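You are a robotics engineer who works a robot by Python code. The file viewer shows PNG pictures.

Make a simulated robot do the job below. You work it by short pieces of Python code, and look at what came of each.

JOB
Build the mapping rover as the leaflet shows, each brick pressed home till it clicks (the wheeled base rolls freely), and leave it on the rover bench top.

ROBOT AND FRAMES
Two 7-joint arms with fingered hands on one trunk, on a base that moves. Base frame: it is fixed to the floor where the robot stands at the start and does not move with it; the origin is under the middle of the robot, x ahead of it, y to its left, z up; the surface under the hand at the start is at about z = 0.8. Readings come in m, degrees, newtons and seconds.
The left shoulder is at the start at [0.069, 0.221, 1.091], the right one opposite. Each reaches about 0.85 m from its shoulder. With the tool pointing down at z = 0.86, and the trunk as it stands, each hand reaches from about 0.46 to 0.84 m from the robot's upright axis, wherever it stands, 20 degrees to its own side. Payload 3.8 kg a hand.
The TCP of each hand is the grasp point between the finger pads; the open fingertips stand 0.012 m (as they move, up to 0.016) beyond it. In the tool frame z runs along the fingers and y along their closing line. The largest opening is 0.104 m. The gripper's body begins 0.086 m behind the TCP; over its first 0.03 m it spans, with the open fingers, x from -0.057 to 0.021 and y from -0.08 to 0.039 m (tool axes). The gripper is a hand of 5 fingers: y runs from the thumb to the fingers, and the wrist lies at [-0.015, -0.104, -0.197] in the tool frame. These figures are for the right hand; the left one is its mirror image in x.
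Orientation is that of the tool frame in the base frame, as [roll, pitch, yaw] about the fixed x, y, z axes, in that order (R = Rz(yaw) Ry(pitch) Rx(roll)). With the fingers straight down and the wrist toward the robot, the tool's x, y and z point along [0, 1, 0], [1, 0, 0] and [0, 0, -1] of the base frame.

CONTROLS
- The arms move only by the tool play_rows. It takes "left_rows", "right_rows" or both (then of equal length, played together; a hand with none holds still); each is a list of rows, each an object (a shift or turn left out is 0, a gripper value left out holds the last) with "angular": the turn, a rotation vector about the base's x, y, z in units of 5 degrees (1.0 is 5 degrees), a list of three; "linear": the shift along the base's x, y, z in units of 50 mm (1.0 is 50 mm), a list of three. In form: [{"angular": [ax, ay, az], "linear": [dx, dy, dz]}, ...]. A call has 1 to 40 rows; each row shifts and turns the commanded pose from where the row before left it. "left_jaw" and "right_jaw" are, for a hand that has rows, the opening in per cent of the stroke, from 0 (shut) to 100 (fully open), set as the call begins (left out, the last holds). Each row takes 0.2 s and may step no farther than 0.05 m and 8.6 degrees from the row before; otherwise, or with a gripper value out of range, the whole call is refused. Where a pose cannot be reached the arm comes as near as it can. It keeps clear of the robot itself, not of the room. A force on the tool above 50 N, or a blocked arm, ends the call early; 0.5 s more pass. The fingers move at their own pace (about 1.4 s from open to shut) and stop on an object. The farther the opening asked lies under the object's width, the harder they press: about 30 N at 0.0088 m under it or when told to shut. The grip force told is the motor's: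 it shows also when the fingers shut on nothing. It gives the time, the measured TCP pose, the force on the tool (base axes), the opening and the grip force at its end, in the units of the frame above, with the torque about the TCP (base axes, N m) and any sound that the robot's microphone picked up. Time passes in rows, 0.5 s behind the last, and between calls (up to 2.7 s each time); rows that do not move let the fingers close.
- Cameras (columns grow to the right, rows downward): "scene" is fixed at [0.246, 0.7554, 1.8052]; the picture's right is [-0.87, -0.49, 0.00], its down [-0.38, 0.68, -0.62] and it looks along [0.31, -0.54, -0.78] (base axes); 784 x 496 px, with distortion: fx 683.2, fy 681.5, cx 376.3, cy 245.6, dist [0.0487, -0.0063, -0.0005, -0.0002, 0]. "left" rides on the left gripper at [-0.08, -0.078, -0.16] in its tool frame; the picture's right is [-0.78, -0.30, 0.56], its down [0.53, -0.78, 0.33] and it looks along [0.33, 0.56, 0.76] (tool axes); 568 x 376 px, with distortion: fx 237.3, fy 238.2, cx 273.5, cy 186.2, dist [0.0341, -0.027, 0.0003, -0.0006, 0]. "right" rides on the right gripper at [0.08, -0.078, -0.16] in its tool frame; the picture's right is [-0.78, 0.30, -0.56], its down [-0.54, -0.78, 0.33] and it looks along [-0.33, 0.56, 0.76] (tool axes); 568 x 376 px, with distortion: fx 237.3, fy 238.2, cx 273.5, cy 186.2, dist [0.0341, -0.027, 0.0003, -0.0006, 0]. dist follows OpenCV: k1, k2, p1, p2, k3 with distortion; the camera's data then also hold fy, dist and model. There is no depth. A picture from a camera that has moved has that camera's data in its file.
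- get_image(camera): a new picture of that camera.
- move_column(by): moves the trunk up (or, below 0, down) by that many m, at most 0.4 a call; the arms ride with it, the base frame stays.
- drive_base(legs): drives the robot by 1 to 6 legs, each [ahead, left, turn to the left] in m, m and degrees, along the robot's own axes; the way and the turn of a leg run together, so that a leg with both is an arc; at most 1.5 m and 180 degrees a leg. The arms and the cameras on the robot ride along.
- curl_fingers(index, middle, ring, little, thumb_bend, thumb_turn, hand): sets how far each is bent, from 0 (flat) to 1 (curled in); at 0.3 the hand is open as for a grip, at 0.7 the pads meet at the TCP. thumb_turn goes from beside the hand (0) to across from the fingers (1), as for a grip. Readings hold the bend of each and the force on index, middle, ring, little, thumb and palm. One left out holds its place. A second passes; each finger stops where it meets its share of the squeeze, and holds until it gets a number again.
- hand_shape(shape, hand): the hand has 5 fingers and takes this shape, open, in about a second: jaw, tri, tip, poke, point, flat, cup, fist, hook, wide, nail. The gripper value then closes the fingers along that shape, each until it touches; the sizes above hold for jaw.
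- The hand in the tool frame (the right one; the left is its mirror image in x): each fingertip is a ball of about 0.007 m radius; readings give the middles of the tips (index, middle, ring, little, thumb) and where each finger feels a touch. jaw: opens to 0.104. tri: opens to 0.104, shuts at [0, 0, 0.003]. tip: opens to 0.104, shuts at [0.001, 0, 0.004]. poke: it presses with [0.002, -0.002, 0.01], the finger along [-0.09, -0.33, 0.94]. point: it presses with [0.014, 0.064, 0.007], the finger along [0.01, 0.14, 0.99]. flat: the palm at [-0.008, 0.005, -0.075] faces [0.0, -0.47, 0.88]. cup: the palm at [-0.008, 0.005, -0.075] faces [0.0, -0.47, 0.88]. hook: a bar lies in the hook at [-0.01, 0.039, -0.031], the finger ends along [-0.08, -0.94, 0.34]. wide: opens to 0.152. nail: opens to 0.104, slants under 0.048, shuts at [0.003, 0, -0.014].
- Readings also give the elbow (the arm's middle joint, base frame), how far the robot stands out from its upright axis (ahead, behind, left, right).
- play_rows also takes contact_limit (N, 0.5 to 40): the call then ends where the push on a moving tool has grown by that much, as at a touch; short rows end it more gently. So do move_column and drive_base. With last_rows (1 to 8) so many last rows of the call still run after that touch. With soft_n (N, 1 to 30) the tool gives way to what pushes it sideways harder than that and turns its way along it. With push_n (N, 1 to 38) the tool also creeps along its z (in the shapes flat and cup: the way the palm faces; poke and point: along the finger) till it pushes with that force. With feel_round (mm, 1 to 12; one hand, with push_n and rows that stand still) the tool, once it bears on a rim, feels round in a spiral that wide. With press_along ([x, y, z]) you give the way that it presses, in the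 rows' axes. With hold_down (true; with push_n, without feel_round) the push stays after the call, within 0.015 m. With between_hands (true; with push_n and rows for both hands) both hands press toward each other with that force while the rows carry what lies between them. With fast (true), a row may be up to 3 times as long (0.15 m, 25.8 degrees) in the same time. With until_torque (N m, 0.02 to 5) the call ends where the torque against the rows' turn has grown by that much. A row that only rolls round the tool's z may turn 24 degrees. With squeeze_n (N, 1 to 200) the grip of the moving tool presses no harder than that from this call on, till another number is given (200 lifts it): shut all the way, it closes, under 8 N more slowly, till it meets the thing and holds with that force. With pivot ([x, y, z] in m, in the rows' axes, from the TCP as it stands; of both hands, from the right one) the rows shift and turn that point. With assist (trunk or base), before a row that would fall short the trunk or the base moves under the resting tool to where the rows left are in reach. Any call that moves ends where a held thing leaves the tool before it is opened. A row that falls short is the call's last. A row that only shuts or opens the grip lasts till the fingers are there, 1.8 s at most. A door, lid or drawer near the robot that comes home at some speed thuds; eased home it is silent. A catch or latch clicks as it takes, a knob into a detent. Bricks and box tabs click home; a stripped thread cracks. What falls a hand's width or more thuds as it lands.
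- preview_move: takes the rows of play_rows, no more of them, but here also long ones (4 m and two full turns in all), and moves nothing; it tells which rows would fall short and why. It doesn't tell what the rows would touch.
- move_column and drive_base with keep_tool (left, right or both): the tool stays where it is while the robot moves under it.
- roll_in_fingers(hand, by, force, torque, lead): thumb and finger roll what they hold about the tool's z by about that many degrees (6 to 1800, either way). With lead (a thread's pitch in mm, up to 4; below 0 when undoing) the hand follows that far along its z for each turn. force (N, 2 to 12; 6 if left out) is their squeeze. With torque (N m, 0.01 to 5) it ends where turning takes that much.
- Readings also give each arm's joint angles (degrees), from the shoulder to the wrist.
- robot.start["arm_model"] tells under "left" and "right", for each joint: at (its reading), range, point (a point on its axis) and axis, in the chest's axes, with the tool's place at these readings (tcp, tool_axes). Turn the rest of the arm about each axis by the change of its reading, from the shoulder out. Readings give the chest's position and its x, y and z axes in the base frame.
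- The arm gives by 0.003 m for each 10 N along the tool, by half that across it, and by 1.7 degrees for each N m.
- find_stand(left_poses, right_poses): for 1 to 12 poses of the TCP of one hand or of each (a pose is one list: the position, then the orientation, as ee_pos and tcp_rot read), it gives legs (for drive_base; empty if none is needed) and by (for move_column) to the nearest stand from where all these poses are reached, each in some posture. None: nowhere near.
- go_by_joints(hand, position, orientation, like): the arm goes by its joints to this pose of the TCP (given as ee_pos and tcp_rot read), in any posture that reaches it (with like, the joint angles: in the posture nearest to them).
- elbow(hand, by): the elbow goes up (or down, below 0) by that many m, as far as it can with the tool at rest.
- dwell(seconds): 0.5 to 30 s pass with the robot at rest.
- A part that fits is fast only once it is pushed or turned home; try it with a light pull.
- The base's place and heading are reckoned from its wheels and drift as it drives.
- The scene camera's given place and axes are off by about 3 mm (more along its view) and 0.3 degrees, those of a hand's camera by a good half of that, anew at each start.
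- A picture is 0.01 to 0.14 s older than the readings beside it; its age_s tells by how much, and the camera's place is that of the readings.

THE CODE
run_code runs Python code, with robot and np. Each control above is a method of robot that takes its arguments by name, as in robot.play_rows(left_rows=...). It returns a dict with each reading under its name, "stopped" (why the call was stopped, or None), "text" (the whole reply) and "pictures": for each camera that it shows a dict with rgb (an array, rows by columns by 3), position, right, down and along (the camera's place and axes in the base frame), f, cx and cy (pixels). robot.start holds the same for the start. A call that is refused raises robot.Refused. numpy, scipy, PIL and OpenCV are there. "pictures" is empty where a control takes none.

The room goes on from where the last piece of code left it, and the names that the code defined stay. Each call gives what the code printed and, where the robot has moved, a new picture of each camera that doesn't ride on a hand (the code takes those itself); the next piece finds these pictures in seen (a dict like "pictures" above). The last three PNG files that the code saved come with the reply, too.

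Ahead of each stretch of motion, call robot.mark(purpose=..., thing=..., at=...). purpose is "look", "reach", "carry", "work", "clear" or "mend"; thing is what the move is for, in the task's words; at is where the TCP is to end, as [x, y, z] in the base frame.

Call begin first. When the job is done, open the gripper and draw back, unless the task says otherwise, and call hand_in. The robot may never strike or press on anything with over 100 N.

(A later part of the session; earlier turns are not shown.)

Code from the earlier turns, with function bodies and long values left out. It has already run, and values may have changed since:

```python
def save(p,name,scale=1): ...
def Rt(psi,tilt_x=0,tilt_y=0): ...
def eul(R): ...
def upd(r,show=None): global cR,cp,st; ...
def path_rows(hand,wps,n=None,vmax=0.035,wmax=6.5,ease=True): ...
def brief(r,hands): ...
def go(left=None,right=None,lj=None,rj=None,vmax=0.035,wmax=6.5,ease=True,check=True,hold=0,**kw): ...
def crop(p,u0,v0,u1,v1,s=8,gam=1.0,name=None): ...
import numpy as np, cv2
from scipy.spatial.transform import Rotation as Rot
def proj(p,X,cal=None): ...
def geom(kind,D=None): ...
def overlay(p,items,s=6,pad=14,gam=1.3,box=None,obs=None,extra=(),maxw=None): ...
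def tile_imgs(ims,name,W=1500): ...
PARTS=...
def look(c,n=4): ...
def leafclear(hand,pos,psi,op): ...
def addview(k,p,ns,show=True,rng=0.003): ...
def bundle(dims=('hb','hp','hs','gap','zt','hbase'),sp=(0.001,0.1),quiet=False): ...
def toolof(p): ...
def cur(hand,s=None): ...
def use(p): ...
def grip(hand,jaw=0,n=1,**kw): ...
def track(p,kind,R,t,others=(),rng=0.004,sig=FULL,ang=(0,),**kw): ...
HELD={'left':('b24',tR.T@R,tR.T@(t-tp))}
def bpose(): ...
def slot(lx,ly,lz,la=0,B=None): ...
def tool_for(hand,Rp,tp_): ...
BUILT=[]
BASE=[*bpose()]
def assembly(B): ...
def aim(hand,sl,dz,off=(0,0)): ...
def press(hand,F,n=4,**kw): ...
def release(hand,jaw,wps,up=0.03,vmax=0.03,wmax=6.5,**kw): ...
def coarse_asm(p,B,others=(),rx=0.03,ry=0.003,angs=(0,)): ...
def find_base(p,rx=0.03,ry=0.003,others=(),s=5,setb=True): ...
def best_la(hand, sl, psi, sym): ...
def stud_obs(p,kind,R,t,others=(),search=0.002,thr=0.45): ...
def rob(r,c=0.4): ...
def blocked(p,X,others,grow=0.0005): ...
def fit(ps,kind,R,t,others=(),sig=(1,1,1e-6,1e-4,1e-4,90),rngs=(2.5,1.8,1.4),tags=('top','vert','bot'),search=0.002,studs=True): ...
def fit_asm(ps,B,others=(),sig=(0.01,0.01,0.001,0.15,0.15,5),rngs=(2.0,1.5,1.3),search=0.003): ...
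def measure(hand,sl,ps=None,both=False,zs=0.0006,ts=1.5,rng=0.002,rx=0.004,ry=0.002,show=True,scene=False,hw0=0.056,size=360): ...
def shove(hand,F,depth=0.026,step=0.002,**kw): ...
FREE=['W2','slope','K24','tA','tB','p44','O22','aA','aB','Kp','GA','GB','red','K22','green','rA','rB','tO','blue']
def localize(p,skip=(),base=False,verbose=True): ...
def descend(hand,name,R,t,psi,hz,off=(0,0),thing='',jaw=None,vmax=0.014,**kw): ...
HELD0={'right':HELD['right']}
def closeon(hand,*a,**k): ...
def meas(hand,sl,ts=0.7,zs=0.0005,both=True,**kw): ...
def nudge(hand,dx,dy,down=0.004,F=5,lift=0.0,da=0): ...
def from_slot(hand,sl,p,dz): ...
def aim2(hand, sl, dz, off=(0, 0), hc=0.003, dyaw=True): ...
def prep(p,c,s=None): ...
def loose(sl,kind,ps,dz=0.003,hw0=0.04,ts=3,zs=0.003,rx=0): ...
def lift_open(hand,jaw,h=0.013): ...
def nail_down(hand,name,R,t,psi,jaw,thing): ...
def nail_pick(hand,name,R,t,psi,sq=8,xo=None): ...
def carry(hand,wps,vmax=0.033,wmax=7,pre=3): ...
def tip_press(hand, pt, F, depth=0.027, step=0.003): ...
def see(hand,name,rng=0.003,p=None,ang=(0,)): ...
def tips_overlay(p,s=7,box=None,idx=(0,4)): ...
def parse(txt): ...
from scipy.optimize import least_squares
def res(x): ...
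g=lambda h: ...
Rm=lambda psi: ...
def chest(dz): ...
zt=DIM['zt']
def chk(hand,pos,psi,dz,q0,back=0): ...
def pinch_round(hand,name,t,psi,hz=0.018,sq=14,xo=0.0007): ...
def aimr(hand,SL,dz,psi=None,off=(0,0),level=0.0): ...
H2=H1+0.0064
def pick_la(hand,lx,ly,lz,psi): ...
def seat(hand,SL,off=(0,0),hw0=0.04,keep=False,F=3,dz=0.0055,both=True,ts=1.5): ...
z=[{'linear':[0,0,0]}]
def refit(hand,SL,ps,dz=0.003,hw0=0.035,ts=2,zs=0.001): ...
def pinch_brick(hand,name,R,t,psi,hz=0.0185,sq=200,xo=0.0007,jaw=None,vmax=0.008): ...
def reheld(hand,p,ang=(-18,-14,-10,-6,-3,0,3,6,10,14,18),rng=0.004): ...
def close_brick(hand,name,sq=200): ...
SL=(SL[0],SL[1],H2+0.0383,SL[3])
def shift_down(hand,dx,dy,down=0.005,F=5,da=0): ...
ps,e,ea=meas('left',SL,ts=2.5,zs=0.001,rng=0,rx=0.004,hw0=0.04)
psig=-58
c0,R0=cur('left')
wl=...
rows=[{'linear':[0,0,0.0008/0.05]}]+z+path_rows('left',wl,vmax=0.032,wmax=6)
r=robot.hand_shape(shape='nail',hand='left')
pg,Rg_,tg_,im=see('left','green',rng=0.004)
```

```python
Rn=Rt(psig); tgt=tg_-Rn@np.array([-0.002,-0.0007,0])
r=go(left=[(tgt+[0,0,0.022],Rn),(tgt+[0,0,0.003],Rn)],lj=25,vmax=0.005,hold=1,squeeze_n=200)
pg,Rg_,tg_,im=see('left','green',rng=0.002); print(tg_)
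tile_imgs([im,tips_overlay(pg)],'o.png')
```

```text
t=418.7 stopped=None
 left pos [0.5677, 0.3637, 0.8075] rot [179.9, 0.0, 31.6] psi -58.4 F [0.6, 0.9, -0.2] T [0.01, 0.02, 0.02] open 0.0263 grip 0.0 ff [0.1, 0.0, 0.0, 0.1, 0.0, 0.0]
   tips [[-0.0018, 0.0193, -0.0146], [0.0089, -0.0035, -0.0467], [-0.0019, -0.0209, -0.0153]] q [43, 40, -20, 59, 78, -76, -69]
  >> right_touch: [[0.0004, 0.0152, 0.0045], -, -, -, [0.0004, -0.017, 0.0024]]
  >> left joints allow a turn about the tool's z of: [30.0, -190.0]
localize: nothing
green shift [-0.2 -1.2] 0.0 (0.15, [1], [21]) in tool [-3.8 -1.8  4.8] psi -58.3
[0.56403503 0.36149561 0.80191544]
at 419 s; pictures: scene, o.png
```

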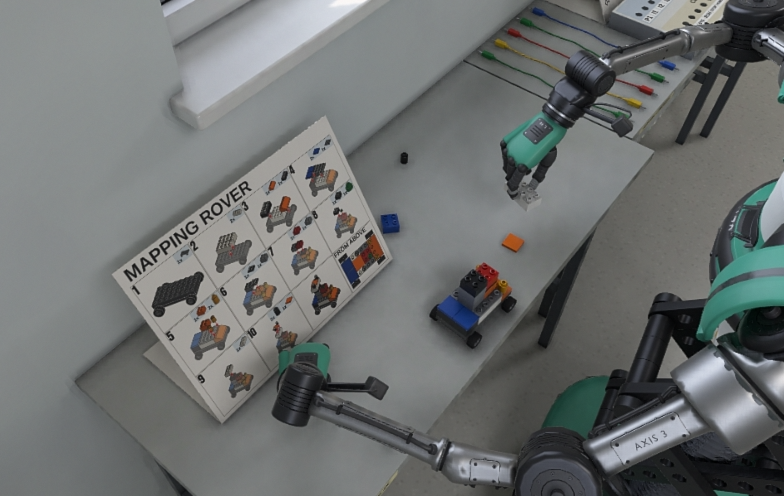

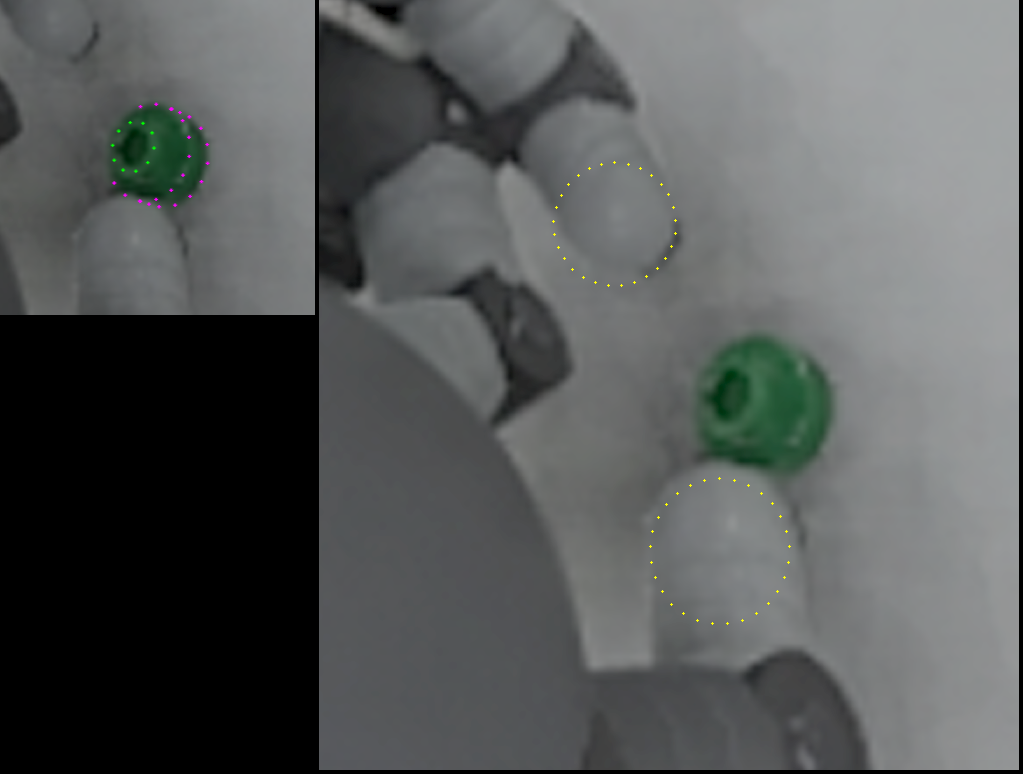

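```python
tgt=tg_-Rn@np.array([-0.0024,-0.0008,0])
r=go(left=[(tgt+[0,0,-0.001],Rn),(tgt+[0,0,-0.012],Rn)],vmax=0.004,ease=False,contact_limit=3)
pg,Rg_,tg_,im=see('left','green',rng=0.002); print(tg_)
tile_imgs([im,tips_overlay(pg)],'o.png')
```

```text
t=420.4 stopped=stopped in row 5 (left hand): the force on the tool changed by as much as was asked; the commanded pose now lies on the row's line, as far along as the tool got
 left pos [0.5658, 0.3648, 0.793] rot [179.8, 0.1, 32.3] psi -57.7 F [0.0, 0.3, 0.8] T [-0.02, -0.04, -0.03] open 0.0264 grip 0.0 ff [0.5, 0.1, 0.0, 0.1, 0.0, 0.1]
   tips [[-0.0018, 0.0193, -0.0146], [0.0103, -0.0043, -0.0471], [-0.0019, -0.0209, -0.0153]] q [42, 40, -20, 58, 78, -75, -70]
  >> left_touch: [[-0.0056, 0.0165, -0.0068], -, -, -, -]
  >> right_touch: [[-0.0003, 0.0149, 0.0039], -, -, -, [-0.0001, -0.0176, 0.0034]]
  >> left joints allow a turn about the tool's z of: [30.0, -190.0]
  >> stopped in row 5 (left hand): the force on the tool changed by as much as was asked; the commanded pose now lies on the row's line, as far along as the tool got
localize: nothing
green shift [-0.2 -0.3] 0.0 (0.1, [1], [22]) in tool [-3.2 -0.2 -9.6] psi -57.8
[0.56401024 0.36243187 0.80191544]
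at 420 s; pictures: scene, o.png
```

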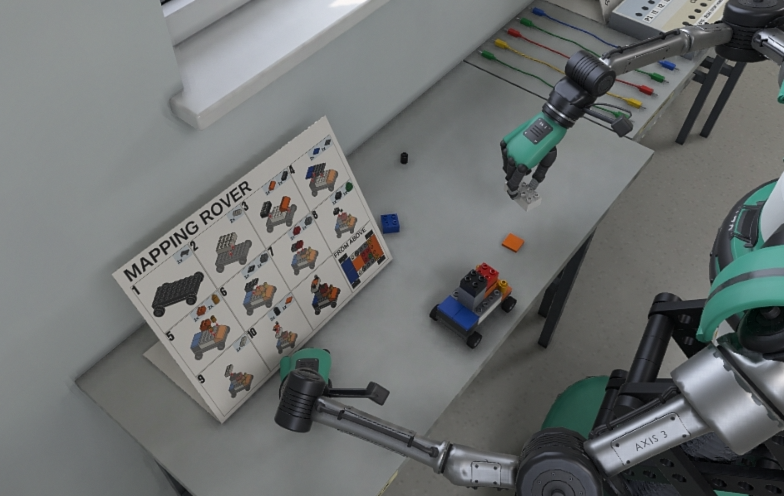

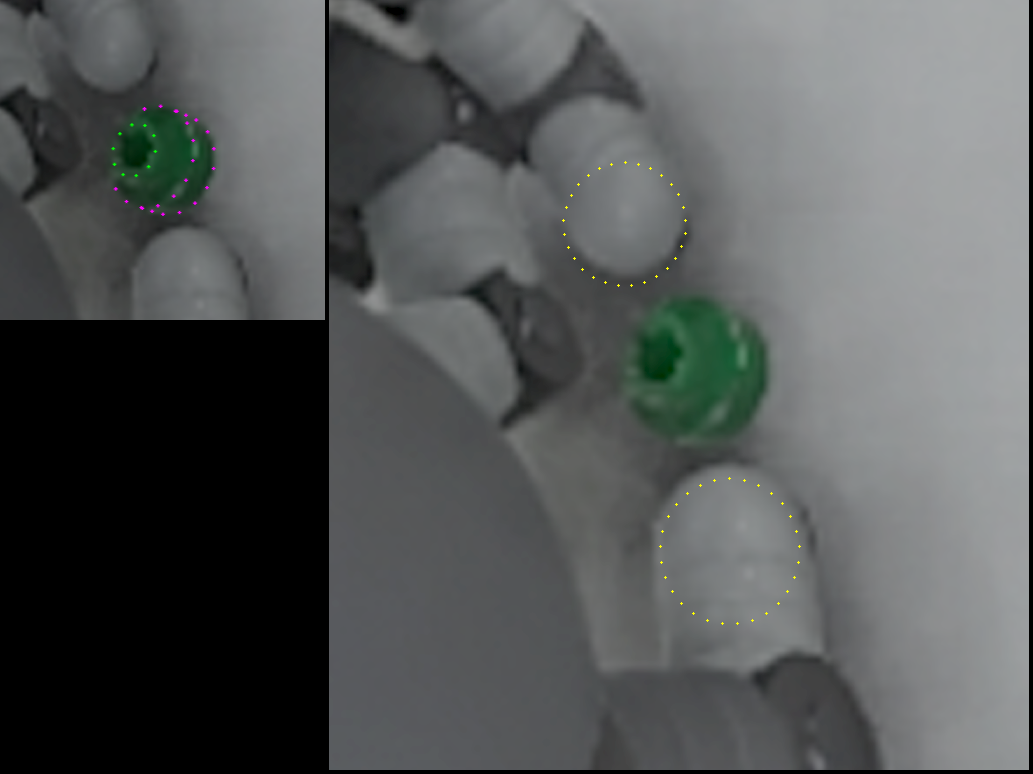

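```python
r=grip('left',0,1,squeeze_n=7,push_n=3)
pg=look('left'); Pt,Rl=toolof(pg)
o=track(pg,'rp',np.eye(3),tg_,rng=0.003,sig=(0.003,0.003,0.0005,2,2,0.01)); print(np.round(Rl.T@(o[1]-Pt)*1000,1),eul(o[0]),o[-1])
HELD['left']=('rp',Rl.T@o[0],Rl.T@(o[1]-Pt)); HELD0['left']=HELD['left']; FREE.remove('green')
im1=overlay(pg,[('rp',o[0],o[1])],s=9)
SL=(0.024,-0.008,H2+0.044,0)
robot.mark(purpose='carry',thing='green round plate',at=[float(x) for x in aimr('left',SL,0,psi=-58)[0]])
r=robot.play_rows(left_rows=[{'linear':[0,0,d/0.05]} for d in (0.003,0.006,0.008,0.008)]); upd(r); brief(r,['left'])
pg=look('left'); Pt,Rl=toolof(pg); k,Rh,th=HELD['left']
o=fit(pg,'rp',Rl@Rh,Pt+Rl@th,sig=(0.002,0.002,0.0007,6,6,0.01)); print(np.round(Rl.T@(o[1]-Pt)*1000,1),eul(o[0]),o[-1])
tile_imgs([im1,overlay(pg,[('rp',o[0],o[1])],s=9)],'o.png')
```

```text
t=421.9 stopped=None
 left pos [0.5656, 0.3636, 0.7942] rot [179.8, 0.1, 32.3] psi -57.7 F [0.9, 0.5, 2.8] T [-0.03, 0.0, 0.01] open 0.0111 grip 6.8 ff [6.0, 0.0, 0.0, 0.0, 5.6, 0.1]
   tips [[-0.0033, 0.0123, -0.0137], [0.0087, -0.0038, -0.0519], [-0.0037, -0.014, -0.0153]] q [42, 40, -20, 58, 78, -75, -70]
  >> left_touch: [[-0.002, 0.0071, -0.0098], -, -, -, [-0.0021, -0.0091, -0.0114]]
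  >> right_touch: [[0.0001, 0.0149, 0.004], -, -, -, [0.0002, -0.0174, 0.0027]]
  >> left joints allow a turn about the tool's z of: [30.0, -190.0]
[-2.8 -1.7 -9.3] [-0.16351961  0.41789665 -0.00059633] (0.17, [1], [12])
t=423.1 stopped=None
 left pos [0.5647, 0.3651, 0.8186] rot [-179.9, 0.4, 32.2] psi -57.8 F [-1.1, -0.4, 0.2] T [-0.03, 0.03, 0.03] open 0.0107 grip 7.5 ff [5.5, 0.0, 0.0, 0.0, 5.6, 0.0]
   tips [[-0.0037, 0.0122, -0.0129], [0.0094, -0.0026, -0.0578], [-0.0037, -0.014, -0.0153]] q [43, 41, -19, 61, 78, -78, -66]
  >> left_touch: [[-0.0021, 0.0065, -0.0098], -, -, -, [-0.0022, -0.0099, -0.0111]]
  >> right_touch: [[-0.0007, 0.0145, 0.0041], -, -, -, [0.0003, -0.0167, 0.0032]]
  >> left joints allow a turn about the tool's z of: [30.0, -190.0]
[-3.2 -1.8 -9.2] [-4.52605492 -0.09230409 -0.02553979] (0.24, [1], [12])
at 423 s; pictures: scene, o.png
```

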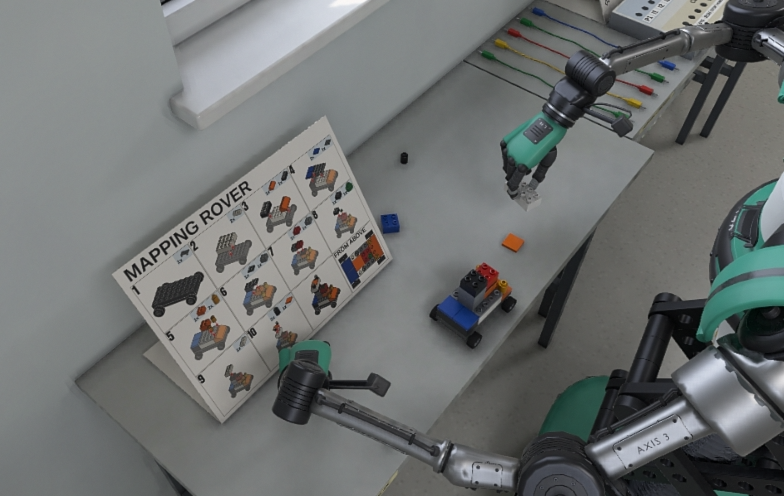

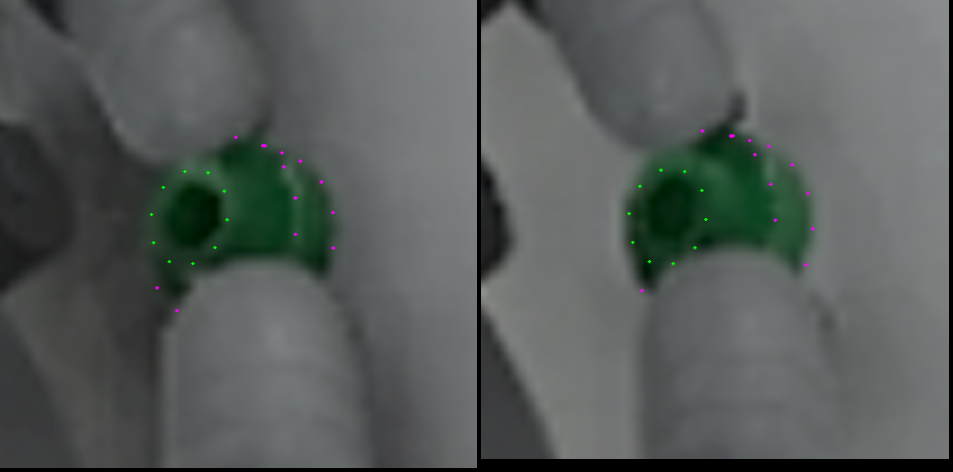

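```python
HELD['left']=('rp',Rl.T@o[0],Rl.T@(o[1]-Pt)); HELD0['left']=HELD['left']; use(pg)
pr=look('right'); localize(pr); out=find_base(pr,rx=0.005,ry=0.003)
pos,Rr=aimr('left',SL,0.012,psi=-56); print(pos,eul(Rr))
c0,R0=cur('left')
wl=[(c0+[-0.01,-0.02,0.05],Rr),(np.array([0.49,0.22,0.925]),Rr),(pos+[0.014,0.03,0.026],Rr),(pos+[0.001,0.002,0.014],Rr),(pos,Rr)]
r=go(left=wl,vmax=0.028)
ps,e,ea=meas('left',SL,ts=4,zs=0.0006,rng=0,rx=0.002,hw0=0.028)
```

```text
loc ['tO'] [-0.1  -0.94  0.03 -0.1   0.01 -0.04] sd [0.55 0.52 0.77]
right base [416.1 104.2 801.4] [  -0.1    -0.14 -103.33] (0.13, 14, 405) moved [ 0.7 -0.9 -0.6]
[0.40673461 0.08318616 0.90587513] [179.94308922   0.19741948  33.99980391]
t=427.0 stopped=None
 left pos [0.4058, 0.0834, 0.9062] rot [180.0, 0.2, 33.8] psi -56.2 F [0.4, -0.2, 0.4] T [0.0, 0.0, -0.01] open 0.0107 grip 7.0 ff [5.3, 0.0, 0.0, 0.0, 6.5, 0.0]
   tips [[-0.0028, 0.0112, -0.0146], [0.0094, -0.0026, -0.0578], [-0.0023, -0.0143, -0.0141]] q [28, 40, -30, 127, 55, -79, -5]
  >> left_touch: [[-0.0011, 0.0058, -0.0086], -, -, -, [-0.0021, -0.0101, -0.0078]]
  >> right_touch: [[-0.0001, 0.0147, 0.0036], -, -, -, [0.0007, -0.0165, 0.0032]]
  >> left joints allow a turn about the tool's z of: [190.0, -70.0]
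held in tool [-3.17 -0.69 -9.06] obs [(0, 10), (0, 10)] | base [[417.3, 104.3, 801.9], [416.7, 104.5, 801.0]] [  -0.1     0.01 -103.48]
OFF (rover axes, mm) [ 0.48 -0.69 11.63] deg [ 0.9  -2.63 -0.  ] sd [0.31 0.46 0.46 3.44 3.18 0.09]
at 427 s; pictures: scene, a.png
```

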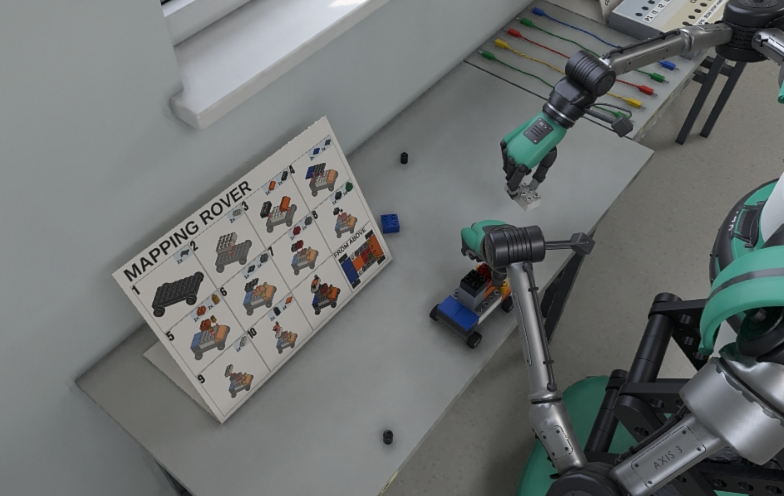

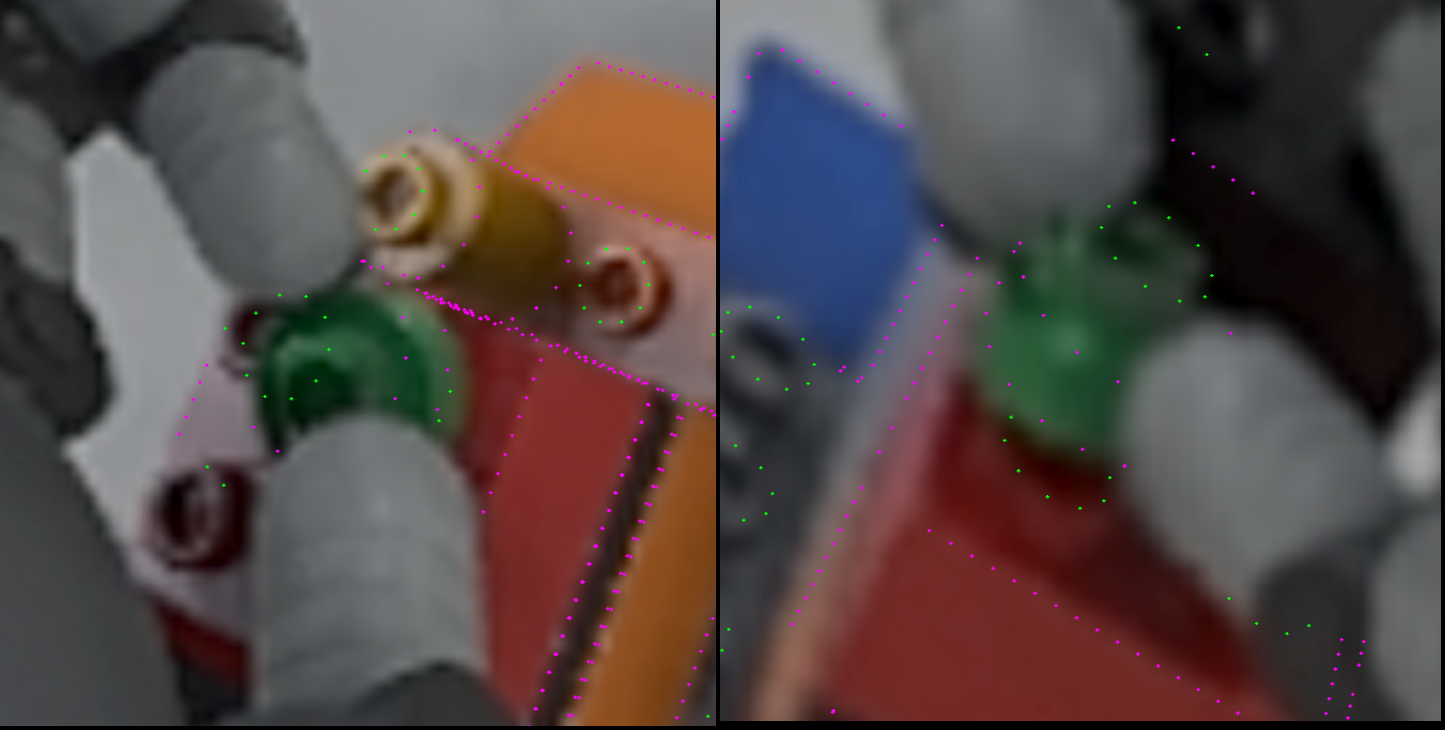

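```python
import inspect
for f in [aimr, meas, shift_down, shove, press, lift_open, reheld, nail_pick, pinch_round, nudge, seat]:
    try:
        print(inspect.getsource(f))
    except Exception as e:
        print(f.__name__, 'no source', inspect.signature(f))
print(SL, BASE, HELD.keys())
```

```text
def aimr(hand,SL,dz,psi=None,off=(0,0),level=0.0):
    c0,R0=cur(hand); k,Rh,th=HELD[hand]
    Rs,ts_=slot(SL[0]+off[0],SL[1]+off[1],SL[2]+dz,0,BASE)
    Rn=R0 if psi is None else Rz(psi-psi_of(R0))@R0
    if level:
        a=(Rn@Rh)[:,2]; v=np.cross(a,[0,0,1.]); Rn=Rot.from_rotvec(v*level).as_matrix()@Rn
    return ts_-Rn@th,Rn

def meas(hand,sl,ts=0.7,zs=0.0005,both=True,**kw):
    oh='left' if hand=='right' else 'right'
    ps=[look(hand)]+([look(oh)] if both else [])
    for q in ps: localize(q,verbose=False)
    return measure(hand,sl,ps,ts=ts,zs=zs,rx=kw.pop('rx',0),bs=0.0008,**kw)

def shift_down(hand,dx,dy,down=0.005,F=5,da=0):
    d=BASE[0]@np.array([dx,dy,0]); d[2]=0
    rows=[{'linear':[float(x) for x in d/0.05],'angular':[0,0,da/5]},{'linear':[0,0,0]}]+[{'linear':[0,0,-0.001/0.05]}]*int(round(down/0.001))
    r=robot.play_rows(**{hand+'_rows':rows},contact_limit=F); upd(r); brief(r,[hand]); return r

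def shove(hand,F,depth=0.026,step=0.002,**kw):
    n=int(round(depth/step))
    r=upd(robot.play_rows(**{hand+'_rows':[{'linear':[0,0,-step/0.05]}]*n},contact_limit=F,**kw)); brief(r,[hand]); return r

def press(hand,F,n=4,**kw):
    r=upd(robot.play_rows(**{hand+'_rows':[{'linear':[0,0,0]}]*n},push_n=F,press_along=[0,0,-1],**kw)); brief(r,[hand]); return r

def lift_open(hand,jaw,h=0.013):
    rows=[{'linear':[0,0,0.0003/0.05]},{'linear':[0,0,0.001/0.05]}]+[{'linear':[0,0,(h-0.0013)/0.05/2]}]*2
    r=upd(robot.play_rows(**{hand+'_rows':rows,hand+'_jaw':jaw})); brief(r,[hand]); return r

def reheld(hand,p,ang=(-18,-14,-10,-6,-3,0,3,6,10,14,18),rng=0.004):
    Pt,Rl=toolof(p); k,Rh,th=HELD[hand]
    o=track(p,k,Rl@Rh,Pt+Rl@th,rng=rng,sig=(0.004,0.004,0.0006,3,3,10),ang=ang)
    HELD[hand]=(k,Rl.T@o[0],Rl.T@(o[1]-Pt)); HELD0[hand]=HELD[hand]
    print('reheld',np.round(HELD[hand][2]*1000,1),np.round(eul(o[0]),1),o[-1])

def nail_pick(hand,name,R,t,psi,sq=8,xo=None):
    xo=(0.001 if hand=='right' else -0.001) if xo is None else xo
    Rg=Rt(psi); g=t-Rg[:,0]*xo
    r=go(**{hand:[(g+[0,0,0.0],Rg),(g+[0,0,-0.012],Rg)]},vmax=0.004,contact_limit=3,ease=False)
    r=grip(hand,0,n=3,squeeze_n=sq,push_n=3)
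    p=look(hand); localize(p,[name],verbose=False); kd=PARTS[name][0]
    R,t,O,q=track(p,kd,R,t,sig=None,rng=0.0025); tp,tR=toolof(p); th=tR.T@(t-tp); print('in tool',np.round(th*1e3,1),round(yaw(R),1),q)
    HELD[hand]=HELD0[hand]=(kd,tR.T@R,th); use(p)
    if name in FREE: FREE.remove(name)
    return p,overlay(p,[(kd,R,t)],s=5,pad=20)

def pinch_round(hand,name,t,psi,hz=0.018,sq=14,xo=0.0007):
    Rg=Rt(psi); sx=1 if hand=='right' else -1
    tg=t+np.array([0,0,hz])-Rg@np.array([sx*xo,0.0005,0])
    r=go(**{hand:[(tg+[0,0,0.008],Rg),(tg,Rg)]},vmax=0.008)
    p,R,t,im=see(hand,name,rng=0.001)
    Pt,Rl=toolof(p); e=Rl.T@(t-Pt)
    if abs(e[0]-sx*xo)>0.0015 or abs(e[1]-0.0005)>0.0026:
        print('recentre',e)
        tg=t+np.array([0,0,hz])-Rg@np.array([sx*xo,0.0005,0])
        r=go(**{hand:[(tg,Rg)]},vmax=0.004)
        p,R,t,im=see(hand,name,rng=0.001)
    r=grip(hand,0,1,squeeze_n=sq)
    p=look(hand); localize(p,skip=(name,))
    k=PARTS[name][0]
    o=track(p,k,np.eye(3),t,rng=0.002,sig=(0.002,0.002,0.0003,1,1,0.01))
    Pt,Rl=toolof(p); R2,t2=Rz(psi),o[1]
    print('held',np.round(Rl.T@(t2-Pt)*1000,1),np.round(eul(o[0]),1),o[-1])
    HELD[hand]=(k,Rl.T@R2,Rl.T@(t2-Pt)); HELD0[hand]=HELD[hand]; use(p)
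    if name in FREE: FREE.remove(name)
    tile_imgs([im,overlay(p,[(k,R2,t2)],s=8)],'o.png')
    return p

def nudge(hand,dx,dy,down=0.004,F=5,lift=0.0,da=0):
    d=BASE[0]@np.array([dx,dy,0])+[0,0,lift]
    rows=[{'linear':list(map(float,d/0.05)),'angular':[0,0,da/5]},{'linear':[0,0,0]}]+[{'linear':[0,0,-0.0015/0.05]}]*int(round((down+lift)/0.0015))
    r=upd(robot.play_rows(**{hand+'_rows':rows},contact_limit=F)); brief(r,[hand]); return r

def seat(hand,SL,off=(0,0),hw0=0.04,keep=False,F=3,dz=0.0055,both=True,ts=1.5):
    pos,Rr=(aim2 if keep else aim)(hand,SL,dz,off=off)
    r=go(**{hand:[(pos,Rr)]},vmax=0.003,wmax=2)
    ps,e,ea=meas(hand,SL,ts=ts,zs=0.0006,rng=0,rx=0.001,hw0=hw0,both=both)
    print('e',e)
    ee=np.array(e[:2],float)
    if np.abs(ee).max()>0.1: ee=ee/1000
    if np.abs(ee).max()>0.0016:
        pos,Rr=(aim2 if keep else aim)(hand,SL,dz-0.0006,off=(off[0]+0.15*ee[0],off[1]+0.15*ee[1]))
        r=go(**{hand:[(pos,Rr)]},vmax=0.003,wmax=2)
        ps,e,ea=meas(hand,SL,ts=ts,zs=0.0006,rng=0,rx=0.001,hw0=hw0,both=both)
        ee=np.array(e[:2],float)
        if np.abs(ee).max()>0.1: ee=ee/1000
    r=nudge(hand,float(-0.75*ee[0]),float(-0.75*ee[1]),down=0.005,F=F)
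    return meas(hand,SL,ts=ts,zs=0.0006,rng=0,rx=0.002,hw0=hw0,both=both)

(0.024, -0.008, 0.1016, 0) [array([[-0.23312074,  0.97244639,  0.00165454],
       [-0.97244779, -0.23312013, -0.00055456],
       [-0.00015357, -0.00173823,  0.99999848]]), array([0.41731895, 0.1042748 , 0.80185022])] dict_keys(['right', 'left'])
at 427 s; pictures: none, as the robot has not moved
```

```python
ps,e,ea=meas(hand:='left',SL,ts=3,zs=0.0008,rng=0,rx=0.001,hw0=0.04)
print(e,ea)
print(HELD['left'][0],np.round(HELD['left'][2]*1000,1),np.round(HELD['left'][1],3))
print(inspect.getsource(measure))
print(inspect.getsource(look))
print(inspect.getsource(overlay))
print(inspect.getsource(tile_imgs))
```

```text
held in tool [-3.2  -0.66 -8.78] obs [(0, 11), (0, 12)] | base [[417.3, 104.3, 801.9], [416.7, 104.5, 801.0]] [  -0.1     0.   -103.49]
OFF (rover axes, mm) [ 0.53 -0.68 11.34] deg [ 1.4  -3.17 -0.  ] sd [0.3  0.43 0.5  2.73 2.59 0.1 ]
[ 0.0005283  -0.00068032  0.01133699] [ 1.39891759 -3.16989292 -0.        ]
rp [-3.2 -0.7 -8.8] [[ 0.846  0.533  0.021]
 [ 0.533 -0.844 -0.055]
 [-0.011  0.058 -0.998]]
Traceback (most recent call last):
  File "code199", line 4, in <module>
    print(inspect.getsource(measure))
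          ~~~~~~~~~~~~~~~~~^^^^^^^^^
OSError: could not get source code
at 427 s; pictures: a.png
```

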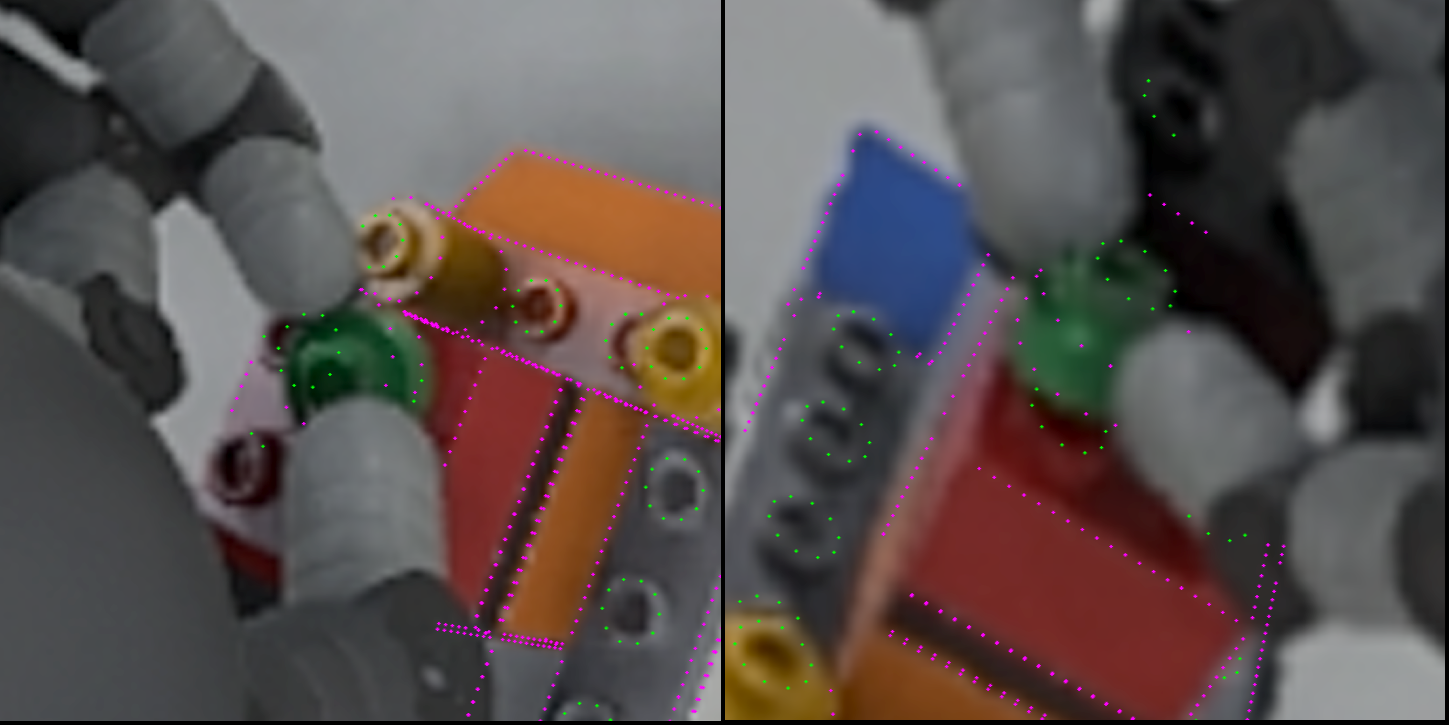

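```python
from PIL import Image
import cv2
def proj_px(p,P):
    return None
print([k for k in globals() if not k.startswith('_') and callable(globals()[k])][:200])
pl,pr=ps
print(pl.keys())
ims=[]
for p in ps:
    ims.append(cv2.resize(p['rgb'],None,fx=2,fy=2,interpolation=cv2.INTER_CUBIC))
Image.fromarray(np.vstack(ims)).save('raw.png')
```

```text
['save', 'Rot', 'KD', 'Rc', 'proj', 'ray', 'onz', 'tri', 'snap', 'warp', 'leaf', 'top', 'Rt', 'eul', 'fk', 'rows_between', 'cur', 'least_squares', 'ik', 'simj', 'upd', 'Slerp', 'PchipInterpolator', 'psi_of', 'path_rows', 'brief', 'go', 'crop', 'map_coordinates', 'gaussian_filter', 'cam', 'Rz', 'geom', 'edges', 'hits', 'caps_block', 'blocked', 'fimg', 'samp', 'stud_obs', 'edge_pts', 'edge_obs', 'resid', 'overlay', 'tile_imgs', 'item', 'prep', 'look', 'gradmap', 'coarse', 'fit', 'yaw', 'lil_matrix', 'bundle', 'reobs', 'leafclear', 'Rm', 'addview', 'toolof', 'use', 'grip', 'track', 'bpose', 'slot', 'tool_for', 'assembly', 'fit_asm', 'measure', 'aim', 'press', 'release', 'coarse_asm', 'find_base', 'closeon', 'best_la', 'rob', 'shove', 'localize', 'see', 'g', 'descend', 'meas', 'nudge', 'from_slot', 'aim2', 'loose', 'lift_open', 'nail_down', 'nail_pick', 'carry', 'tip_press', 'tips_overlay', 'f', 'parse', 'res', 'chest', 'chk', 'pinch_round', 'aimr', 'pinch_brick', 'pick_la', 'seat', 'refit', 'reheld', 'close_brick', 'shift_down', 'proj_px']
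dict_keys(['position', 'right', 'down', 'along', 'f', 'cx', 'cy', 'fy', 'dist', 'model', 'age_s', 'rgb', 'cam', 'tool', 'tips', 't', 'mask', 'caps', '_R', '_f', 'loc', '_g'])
at 427 s; pictures: raw.png
```

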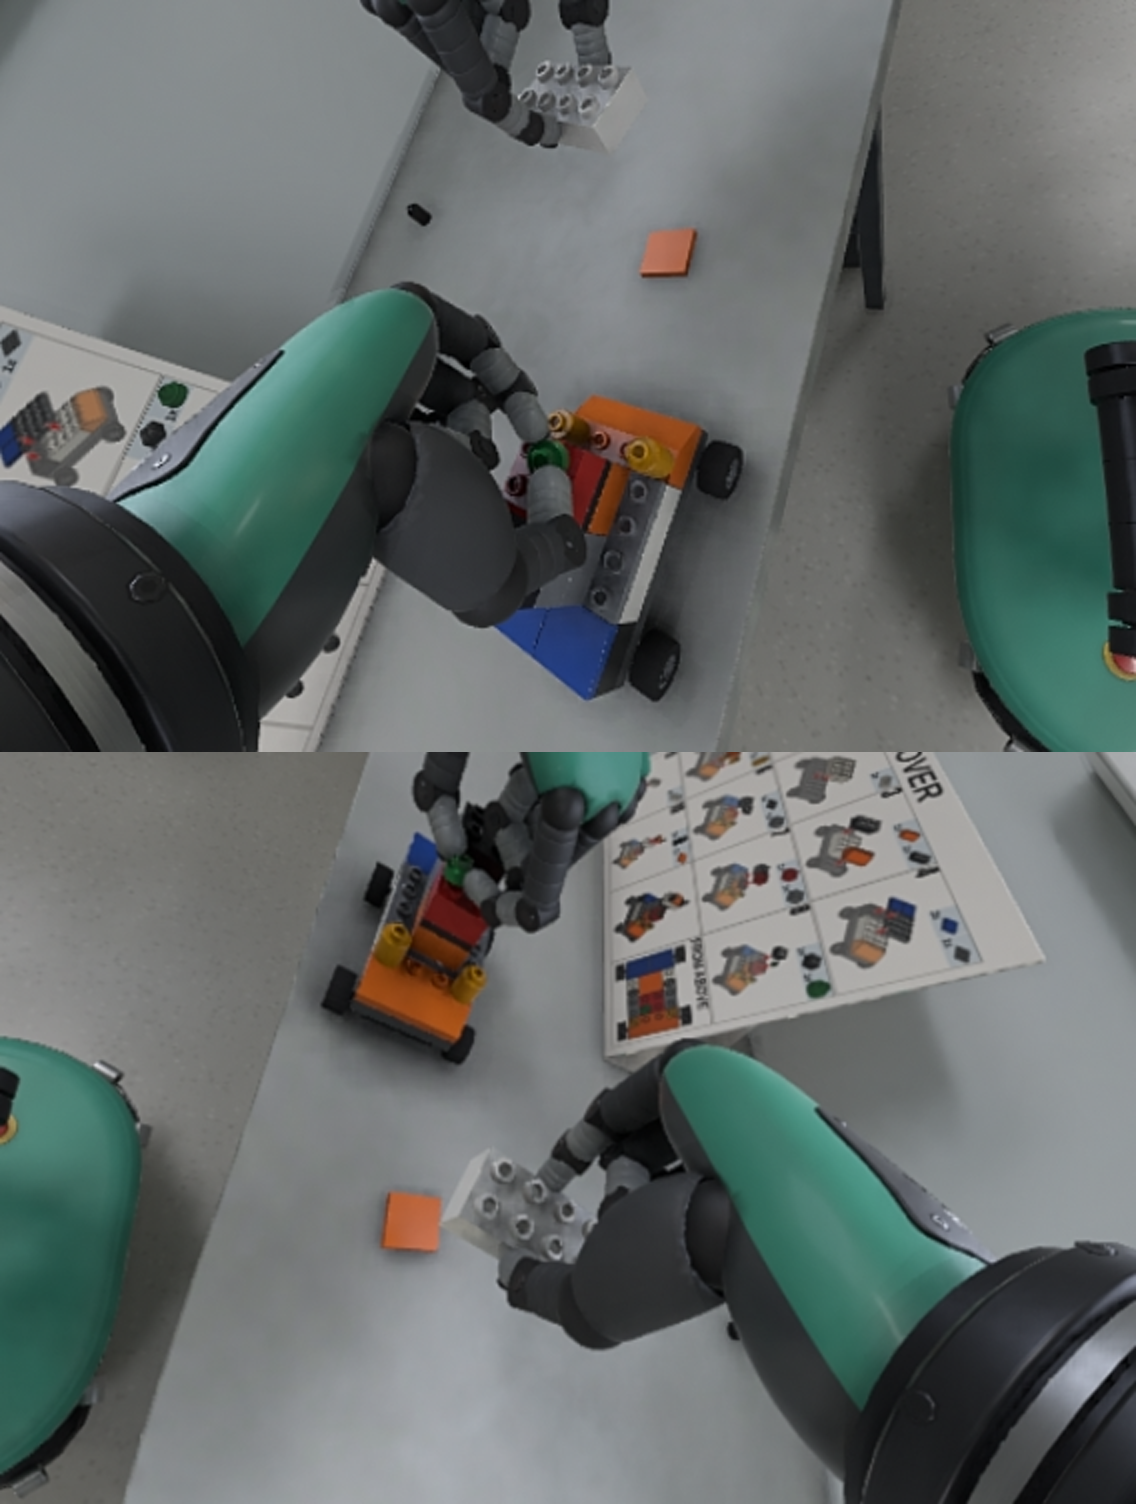

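```python
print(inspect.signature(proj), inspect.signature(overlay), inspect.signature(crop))
G=geom('rp'); print(G)
def zoom(p,P,w=22,s=14):
    uv=np.array(proj(p,np.array([P]))).reshape(-1)[:2]
    x0,y0=int(round(uv[0]))-w,int(round(uv[1]))-w
    im=p['rgb'][max(y0,0):y0+2*w,max(x0,0):x0+2*w]
    im=cv2.resize(im,None,fx=s,fy=s,interpolation=cv2.INTER_CUBIC)
    return im,(max(x0,0),max(y0,0),s)
def drawP(im,p,Ps,o,col):
    uv=np.array(proj(p,Ps))
    for u in uv:
        cv2.circle(im,(int((u[0]-o[0]+0.5)*o[2]),int((u[1]-o[1]+0.5)*o[2])),1,col,-1)
Pt,Rl=toolof(pl); k,Rh,th=HELD['left']; Rg,tg=Rl@Rh,Pt+Rl@th
print(tg)
```

```text
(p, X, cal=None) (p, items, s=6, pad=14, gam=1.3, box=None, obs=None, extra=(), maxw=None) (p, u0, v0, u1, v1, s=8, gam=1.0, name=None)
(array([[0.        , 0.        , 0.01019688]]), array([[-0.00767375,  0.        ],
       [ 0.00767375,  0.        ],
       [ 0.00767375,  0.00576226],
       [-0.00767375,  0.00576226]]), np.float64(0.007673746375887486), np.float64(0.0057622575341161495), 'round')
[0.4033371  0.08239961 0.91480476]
at 427 s; pictures: none, as the robot has not moved
```

```python
a=np.linspace(0,2*np.pi,48,endpoint=False)
def circ(r,zz): return np.c_[r*np.cos(a),r*np.sin(a),np.full(len(a),zz)]
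outs=[]
for p in ps:
    im,o=zoom(p,tg+[0,0,0.004],w=20,s=16)
    im=(255*(im/255.)**0.7).astype(np.uint8)
    im2=im.copy()
    drawP(im2,p,(Rg@circ(0.0077,0).T).T+tg,o,(255,0,255))
    drawP(im2,p,(Rg@circ(0.0077,0.0062).T).T+tg,o,(255,255,0))
    drawP(im2,p,(Rg@circ(0.0048,0.0102).T).T+tg,o,(0,255,255))
    outs.append(np.hstack([im,im2]))
Image.fromarray(np.vstack(outs)).save('z.png')
```

```text
at 427 s; pictures: z.png
```

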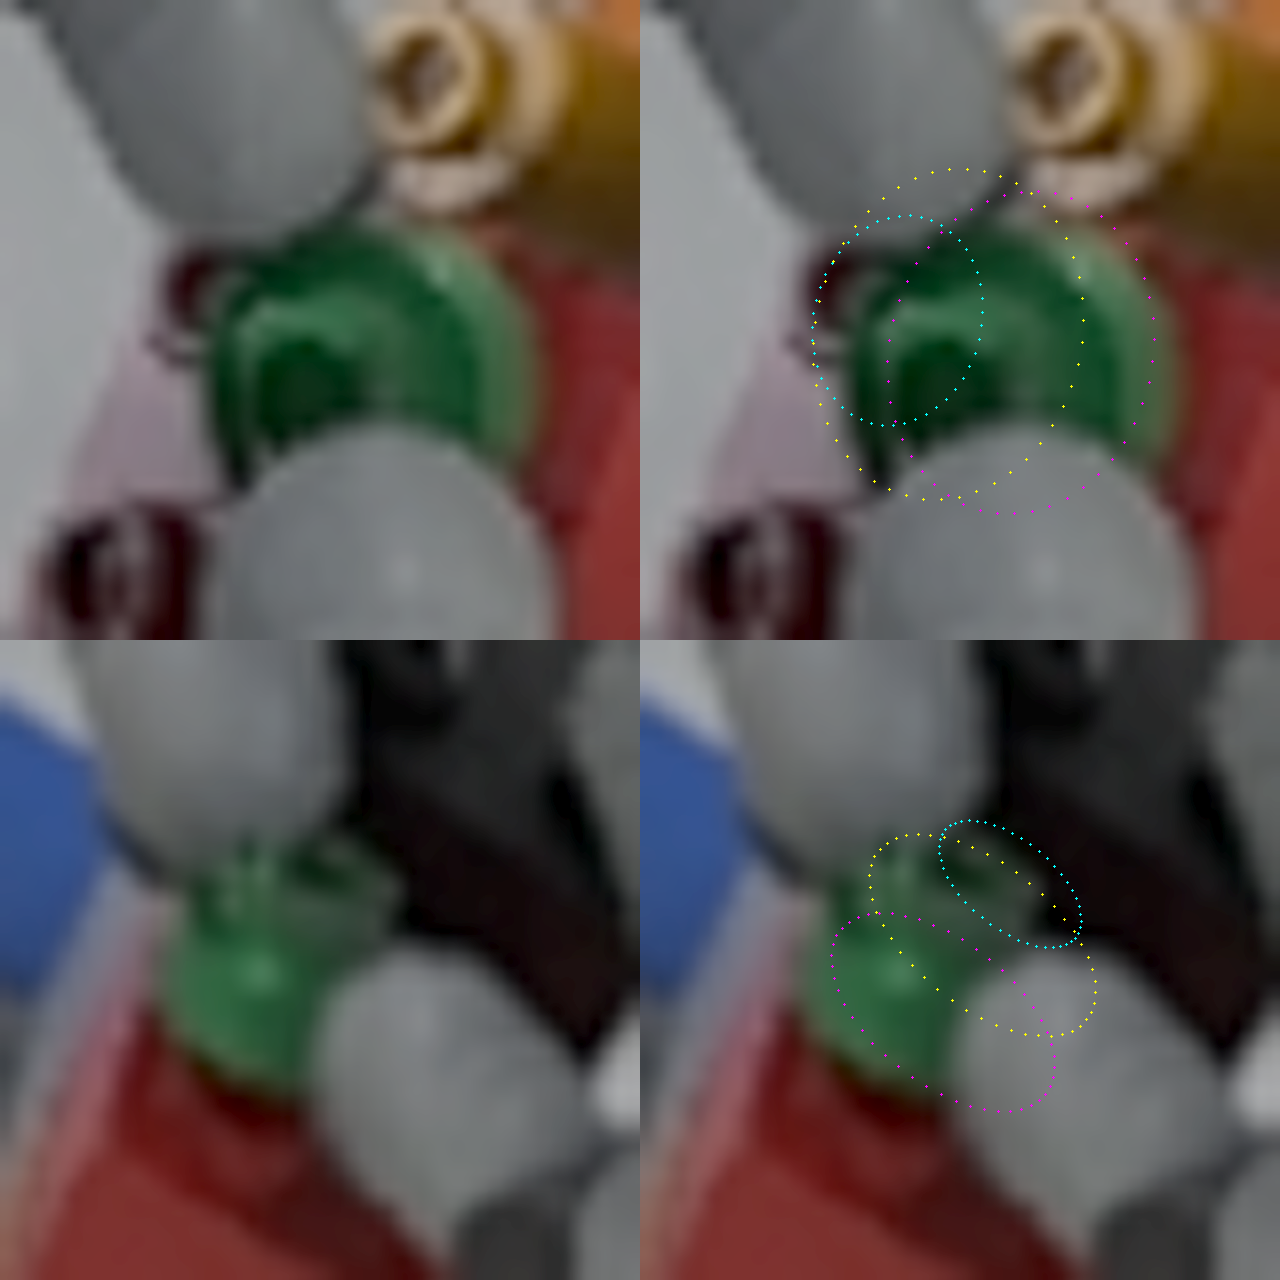

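```python
O=[zoom(p,tg+[0,0,0.004],w=20,s=16)[1] for p in ps]
def topx(pts,o): 
    pts=np.array(pts,float); return np.c_[pts[:,0]/o[2]-0.5+o[0],pts[:,1]/o[2]-0.5+o[1]]
obs=[(0,0.00767,0.0062,[(212,370),(215,420),(228,470),(235,300),(330,240),(380,250),(430,280),(465,330),(480,390),(474,440)]),
     (0,0.00767,0.0,[(400,224),(450,234),(495,268),(528,320),(541,380),(530,450)]),
     (0,0.0048,0.0102,[(238,350),(241,410),(255,310),(300,295)]),
     (0,0.0,0.0098,[(308,388)]),
     (1,0.00767,0.0,[(163,335),(170,380),(200,425),(250,455),(300,465)]),
     (1,0.0048,0.0102,[(340,195),(380,215),(402,255)]),
     (1,0.0,0.0100,[(332,234)])]
aa=np.linspace(0,2*np.pi,720,endpoint=False)
def circ2(r,zz): return np.c_[r*np.cos(aa),r*np.sin(aa),np.full(len(aa),zz)]
def resg(x):
    R=Rot.from_rotvec([x[3],x[4],0]).as_matrix(); t=tg+x[:3]/1000; out=[]
    for i,r,zz,pts in obs:
        uv=np.array(proj(ps[i],(R@circ2(r,zz).T).T+t)); q=topx(pts,O[i])
        if r==0: out+=list((uv[0]-q[0])*0.7)
        else:
            c=uv.mean(0)
            for u in q:
                d=np.linalg.norm(uv-u,axis=1); j=d.argmin(); n=uv[(j+1)%720]-uv[j-1]; n=np.array([n[1],-n[0]]); n/=np.linalg.norm(n)
                out.append((u-uv[j])@n)
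    return np.array(out)
s=least_squares(resg,[0,0,0,0,0],x_scale=[1,1,1,.05,.05],diff_step=None,jac='3-point')
print(np.round(s.x[:3],2),np.round(np.degrees(s.x[3:]),1),np.round(s.fun,2))
J=s.jac; C=np.linalg.inv(J.T@J)*0.3**2; print(np.sqrt(np.diag(C))*[1,1,1,57,57])
Rg2=Rot.from_rotvec([s.x[3],s.x[4],0]).as_matrix(); tg2=tg+s.x[:3]/1000
outs=[]
for p in ps:
    im,o=zoom(p,tg+[0,0,0.004],w=20,s=16)
    im=(255*(im/255.)**0.7).astype(np.uint8)
    im2=im.copy()
    drawP(im2,p,(Rg2@circ(0.0077,0).T).T+tg2,o,(255,0,255))
    drawP(im2,p,(Rg2@circ(0.0077,0.0062).T).T+tg2,o,(255,255,0))
    drawP(im2,p,(Rg2@circ(0.0048,0.0102).T).T+tg2,o,(0,255,255))
    outs.append(im2)
Image.fromarray(np.hstack(outs)).save('z.png')
print('in tool',np.round(Rl.T@(tg2-Pt)*1000,1),'axis in tool',np.round(Rl.T@Rg2[:,2],3))
print('tips',np.round((np.array(pl['tips'])-Pt)@Rl*1000,1) if np.abs(np.array(pl['tips'])).max()>0.3 else pl['tips'])
```

```text
[-0.09  1.42 -3.17] [-12.5  -5.1] [ 0.09  0.29  0.25  0.    0.33  0.67  0.59  0.5   0.46  0.62 -0.61 -0.39
 -0.01  0.25  0.47  0.71  0.73  1.62 -0.1  -0.07 -0.08  0.56 -0.3  -0.54
 -1.01 -0.8  -0.15 -0.71 -0.94 -0.23 -0.03  0.53]
[0.16056548 0.13354784 0.14639395 1.0911907  1.10175967]
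in tool [-2.5 -1.9 -5.6] axis in tool [ 0.043 -0.229 -0.972]
tips [[-0.0028  0.0112 -0.0146]
 [ 0.0094 -0.0026 -0.0578]
 [ 0.0251 -0.0036 -0.0658]
 [ 0.0372 -0.0047 -0.0704]
 [-0.0023 -0.0143 -0.0141]]
at 427 s; pictures: z.png
```

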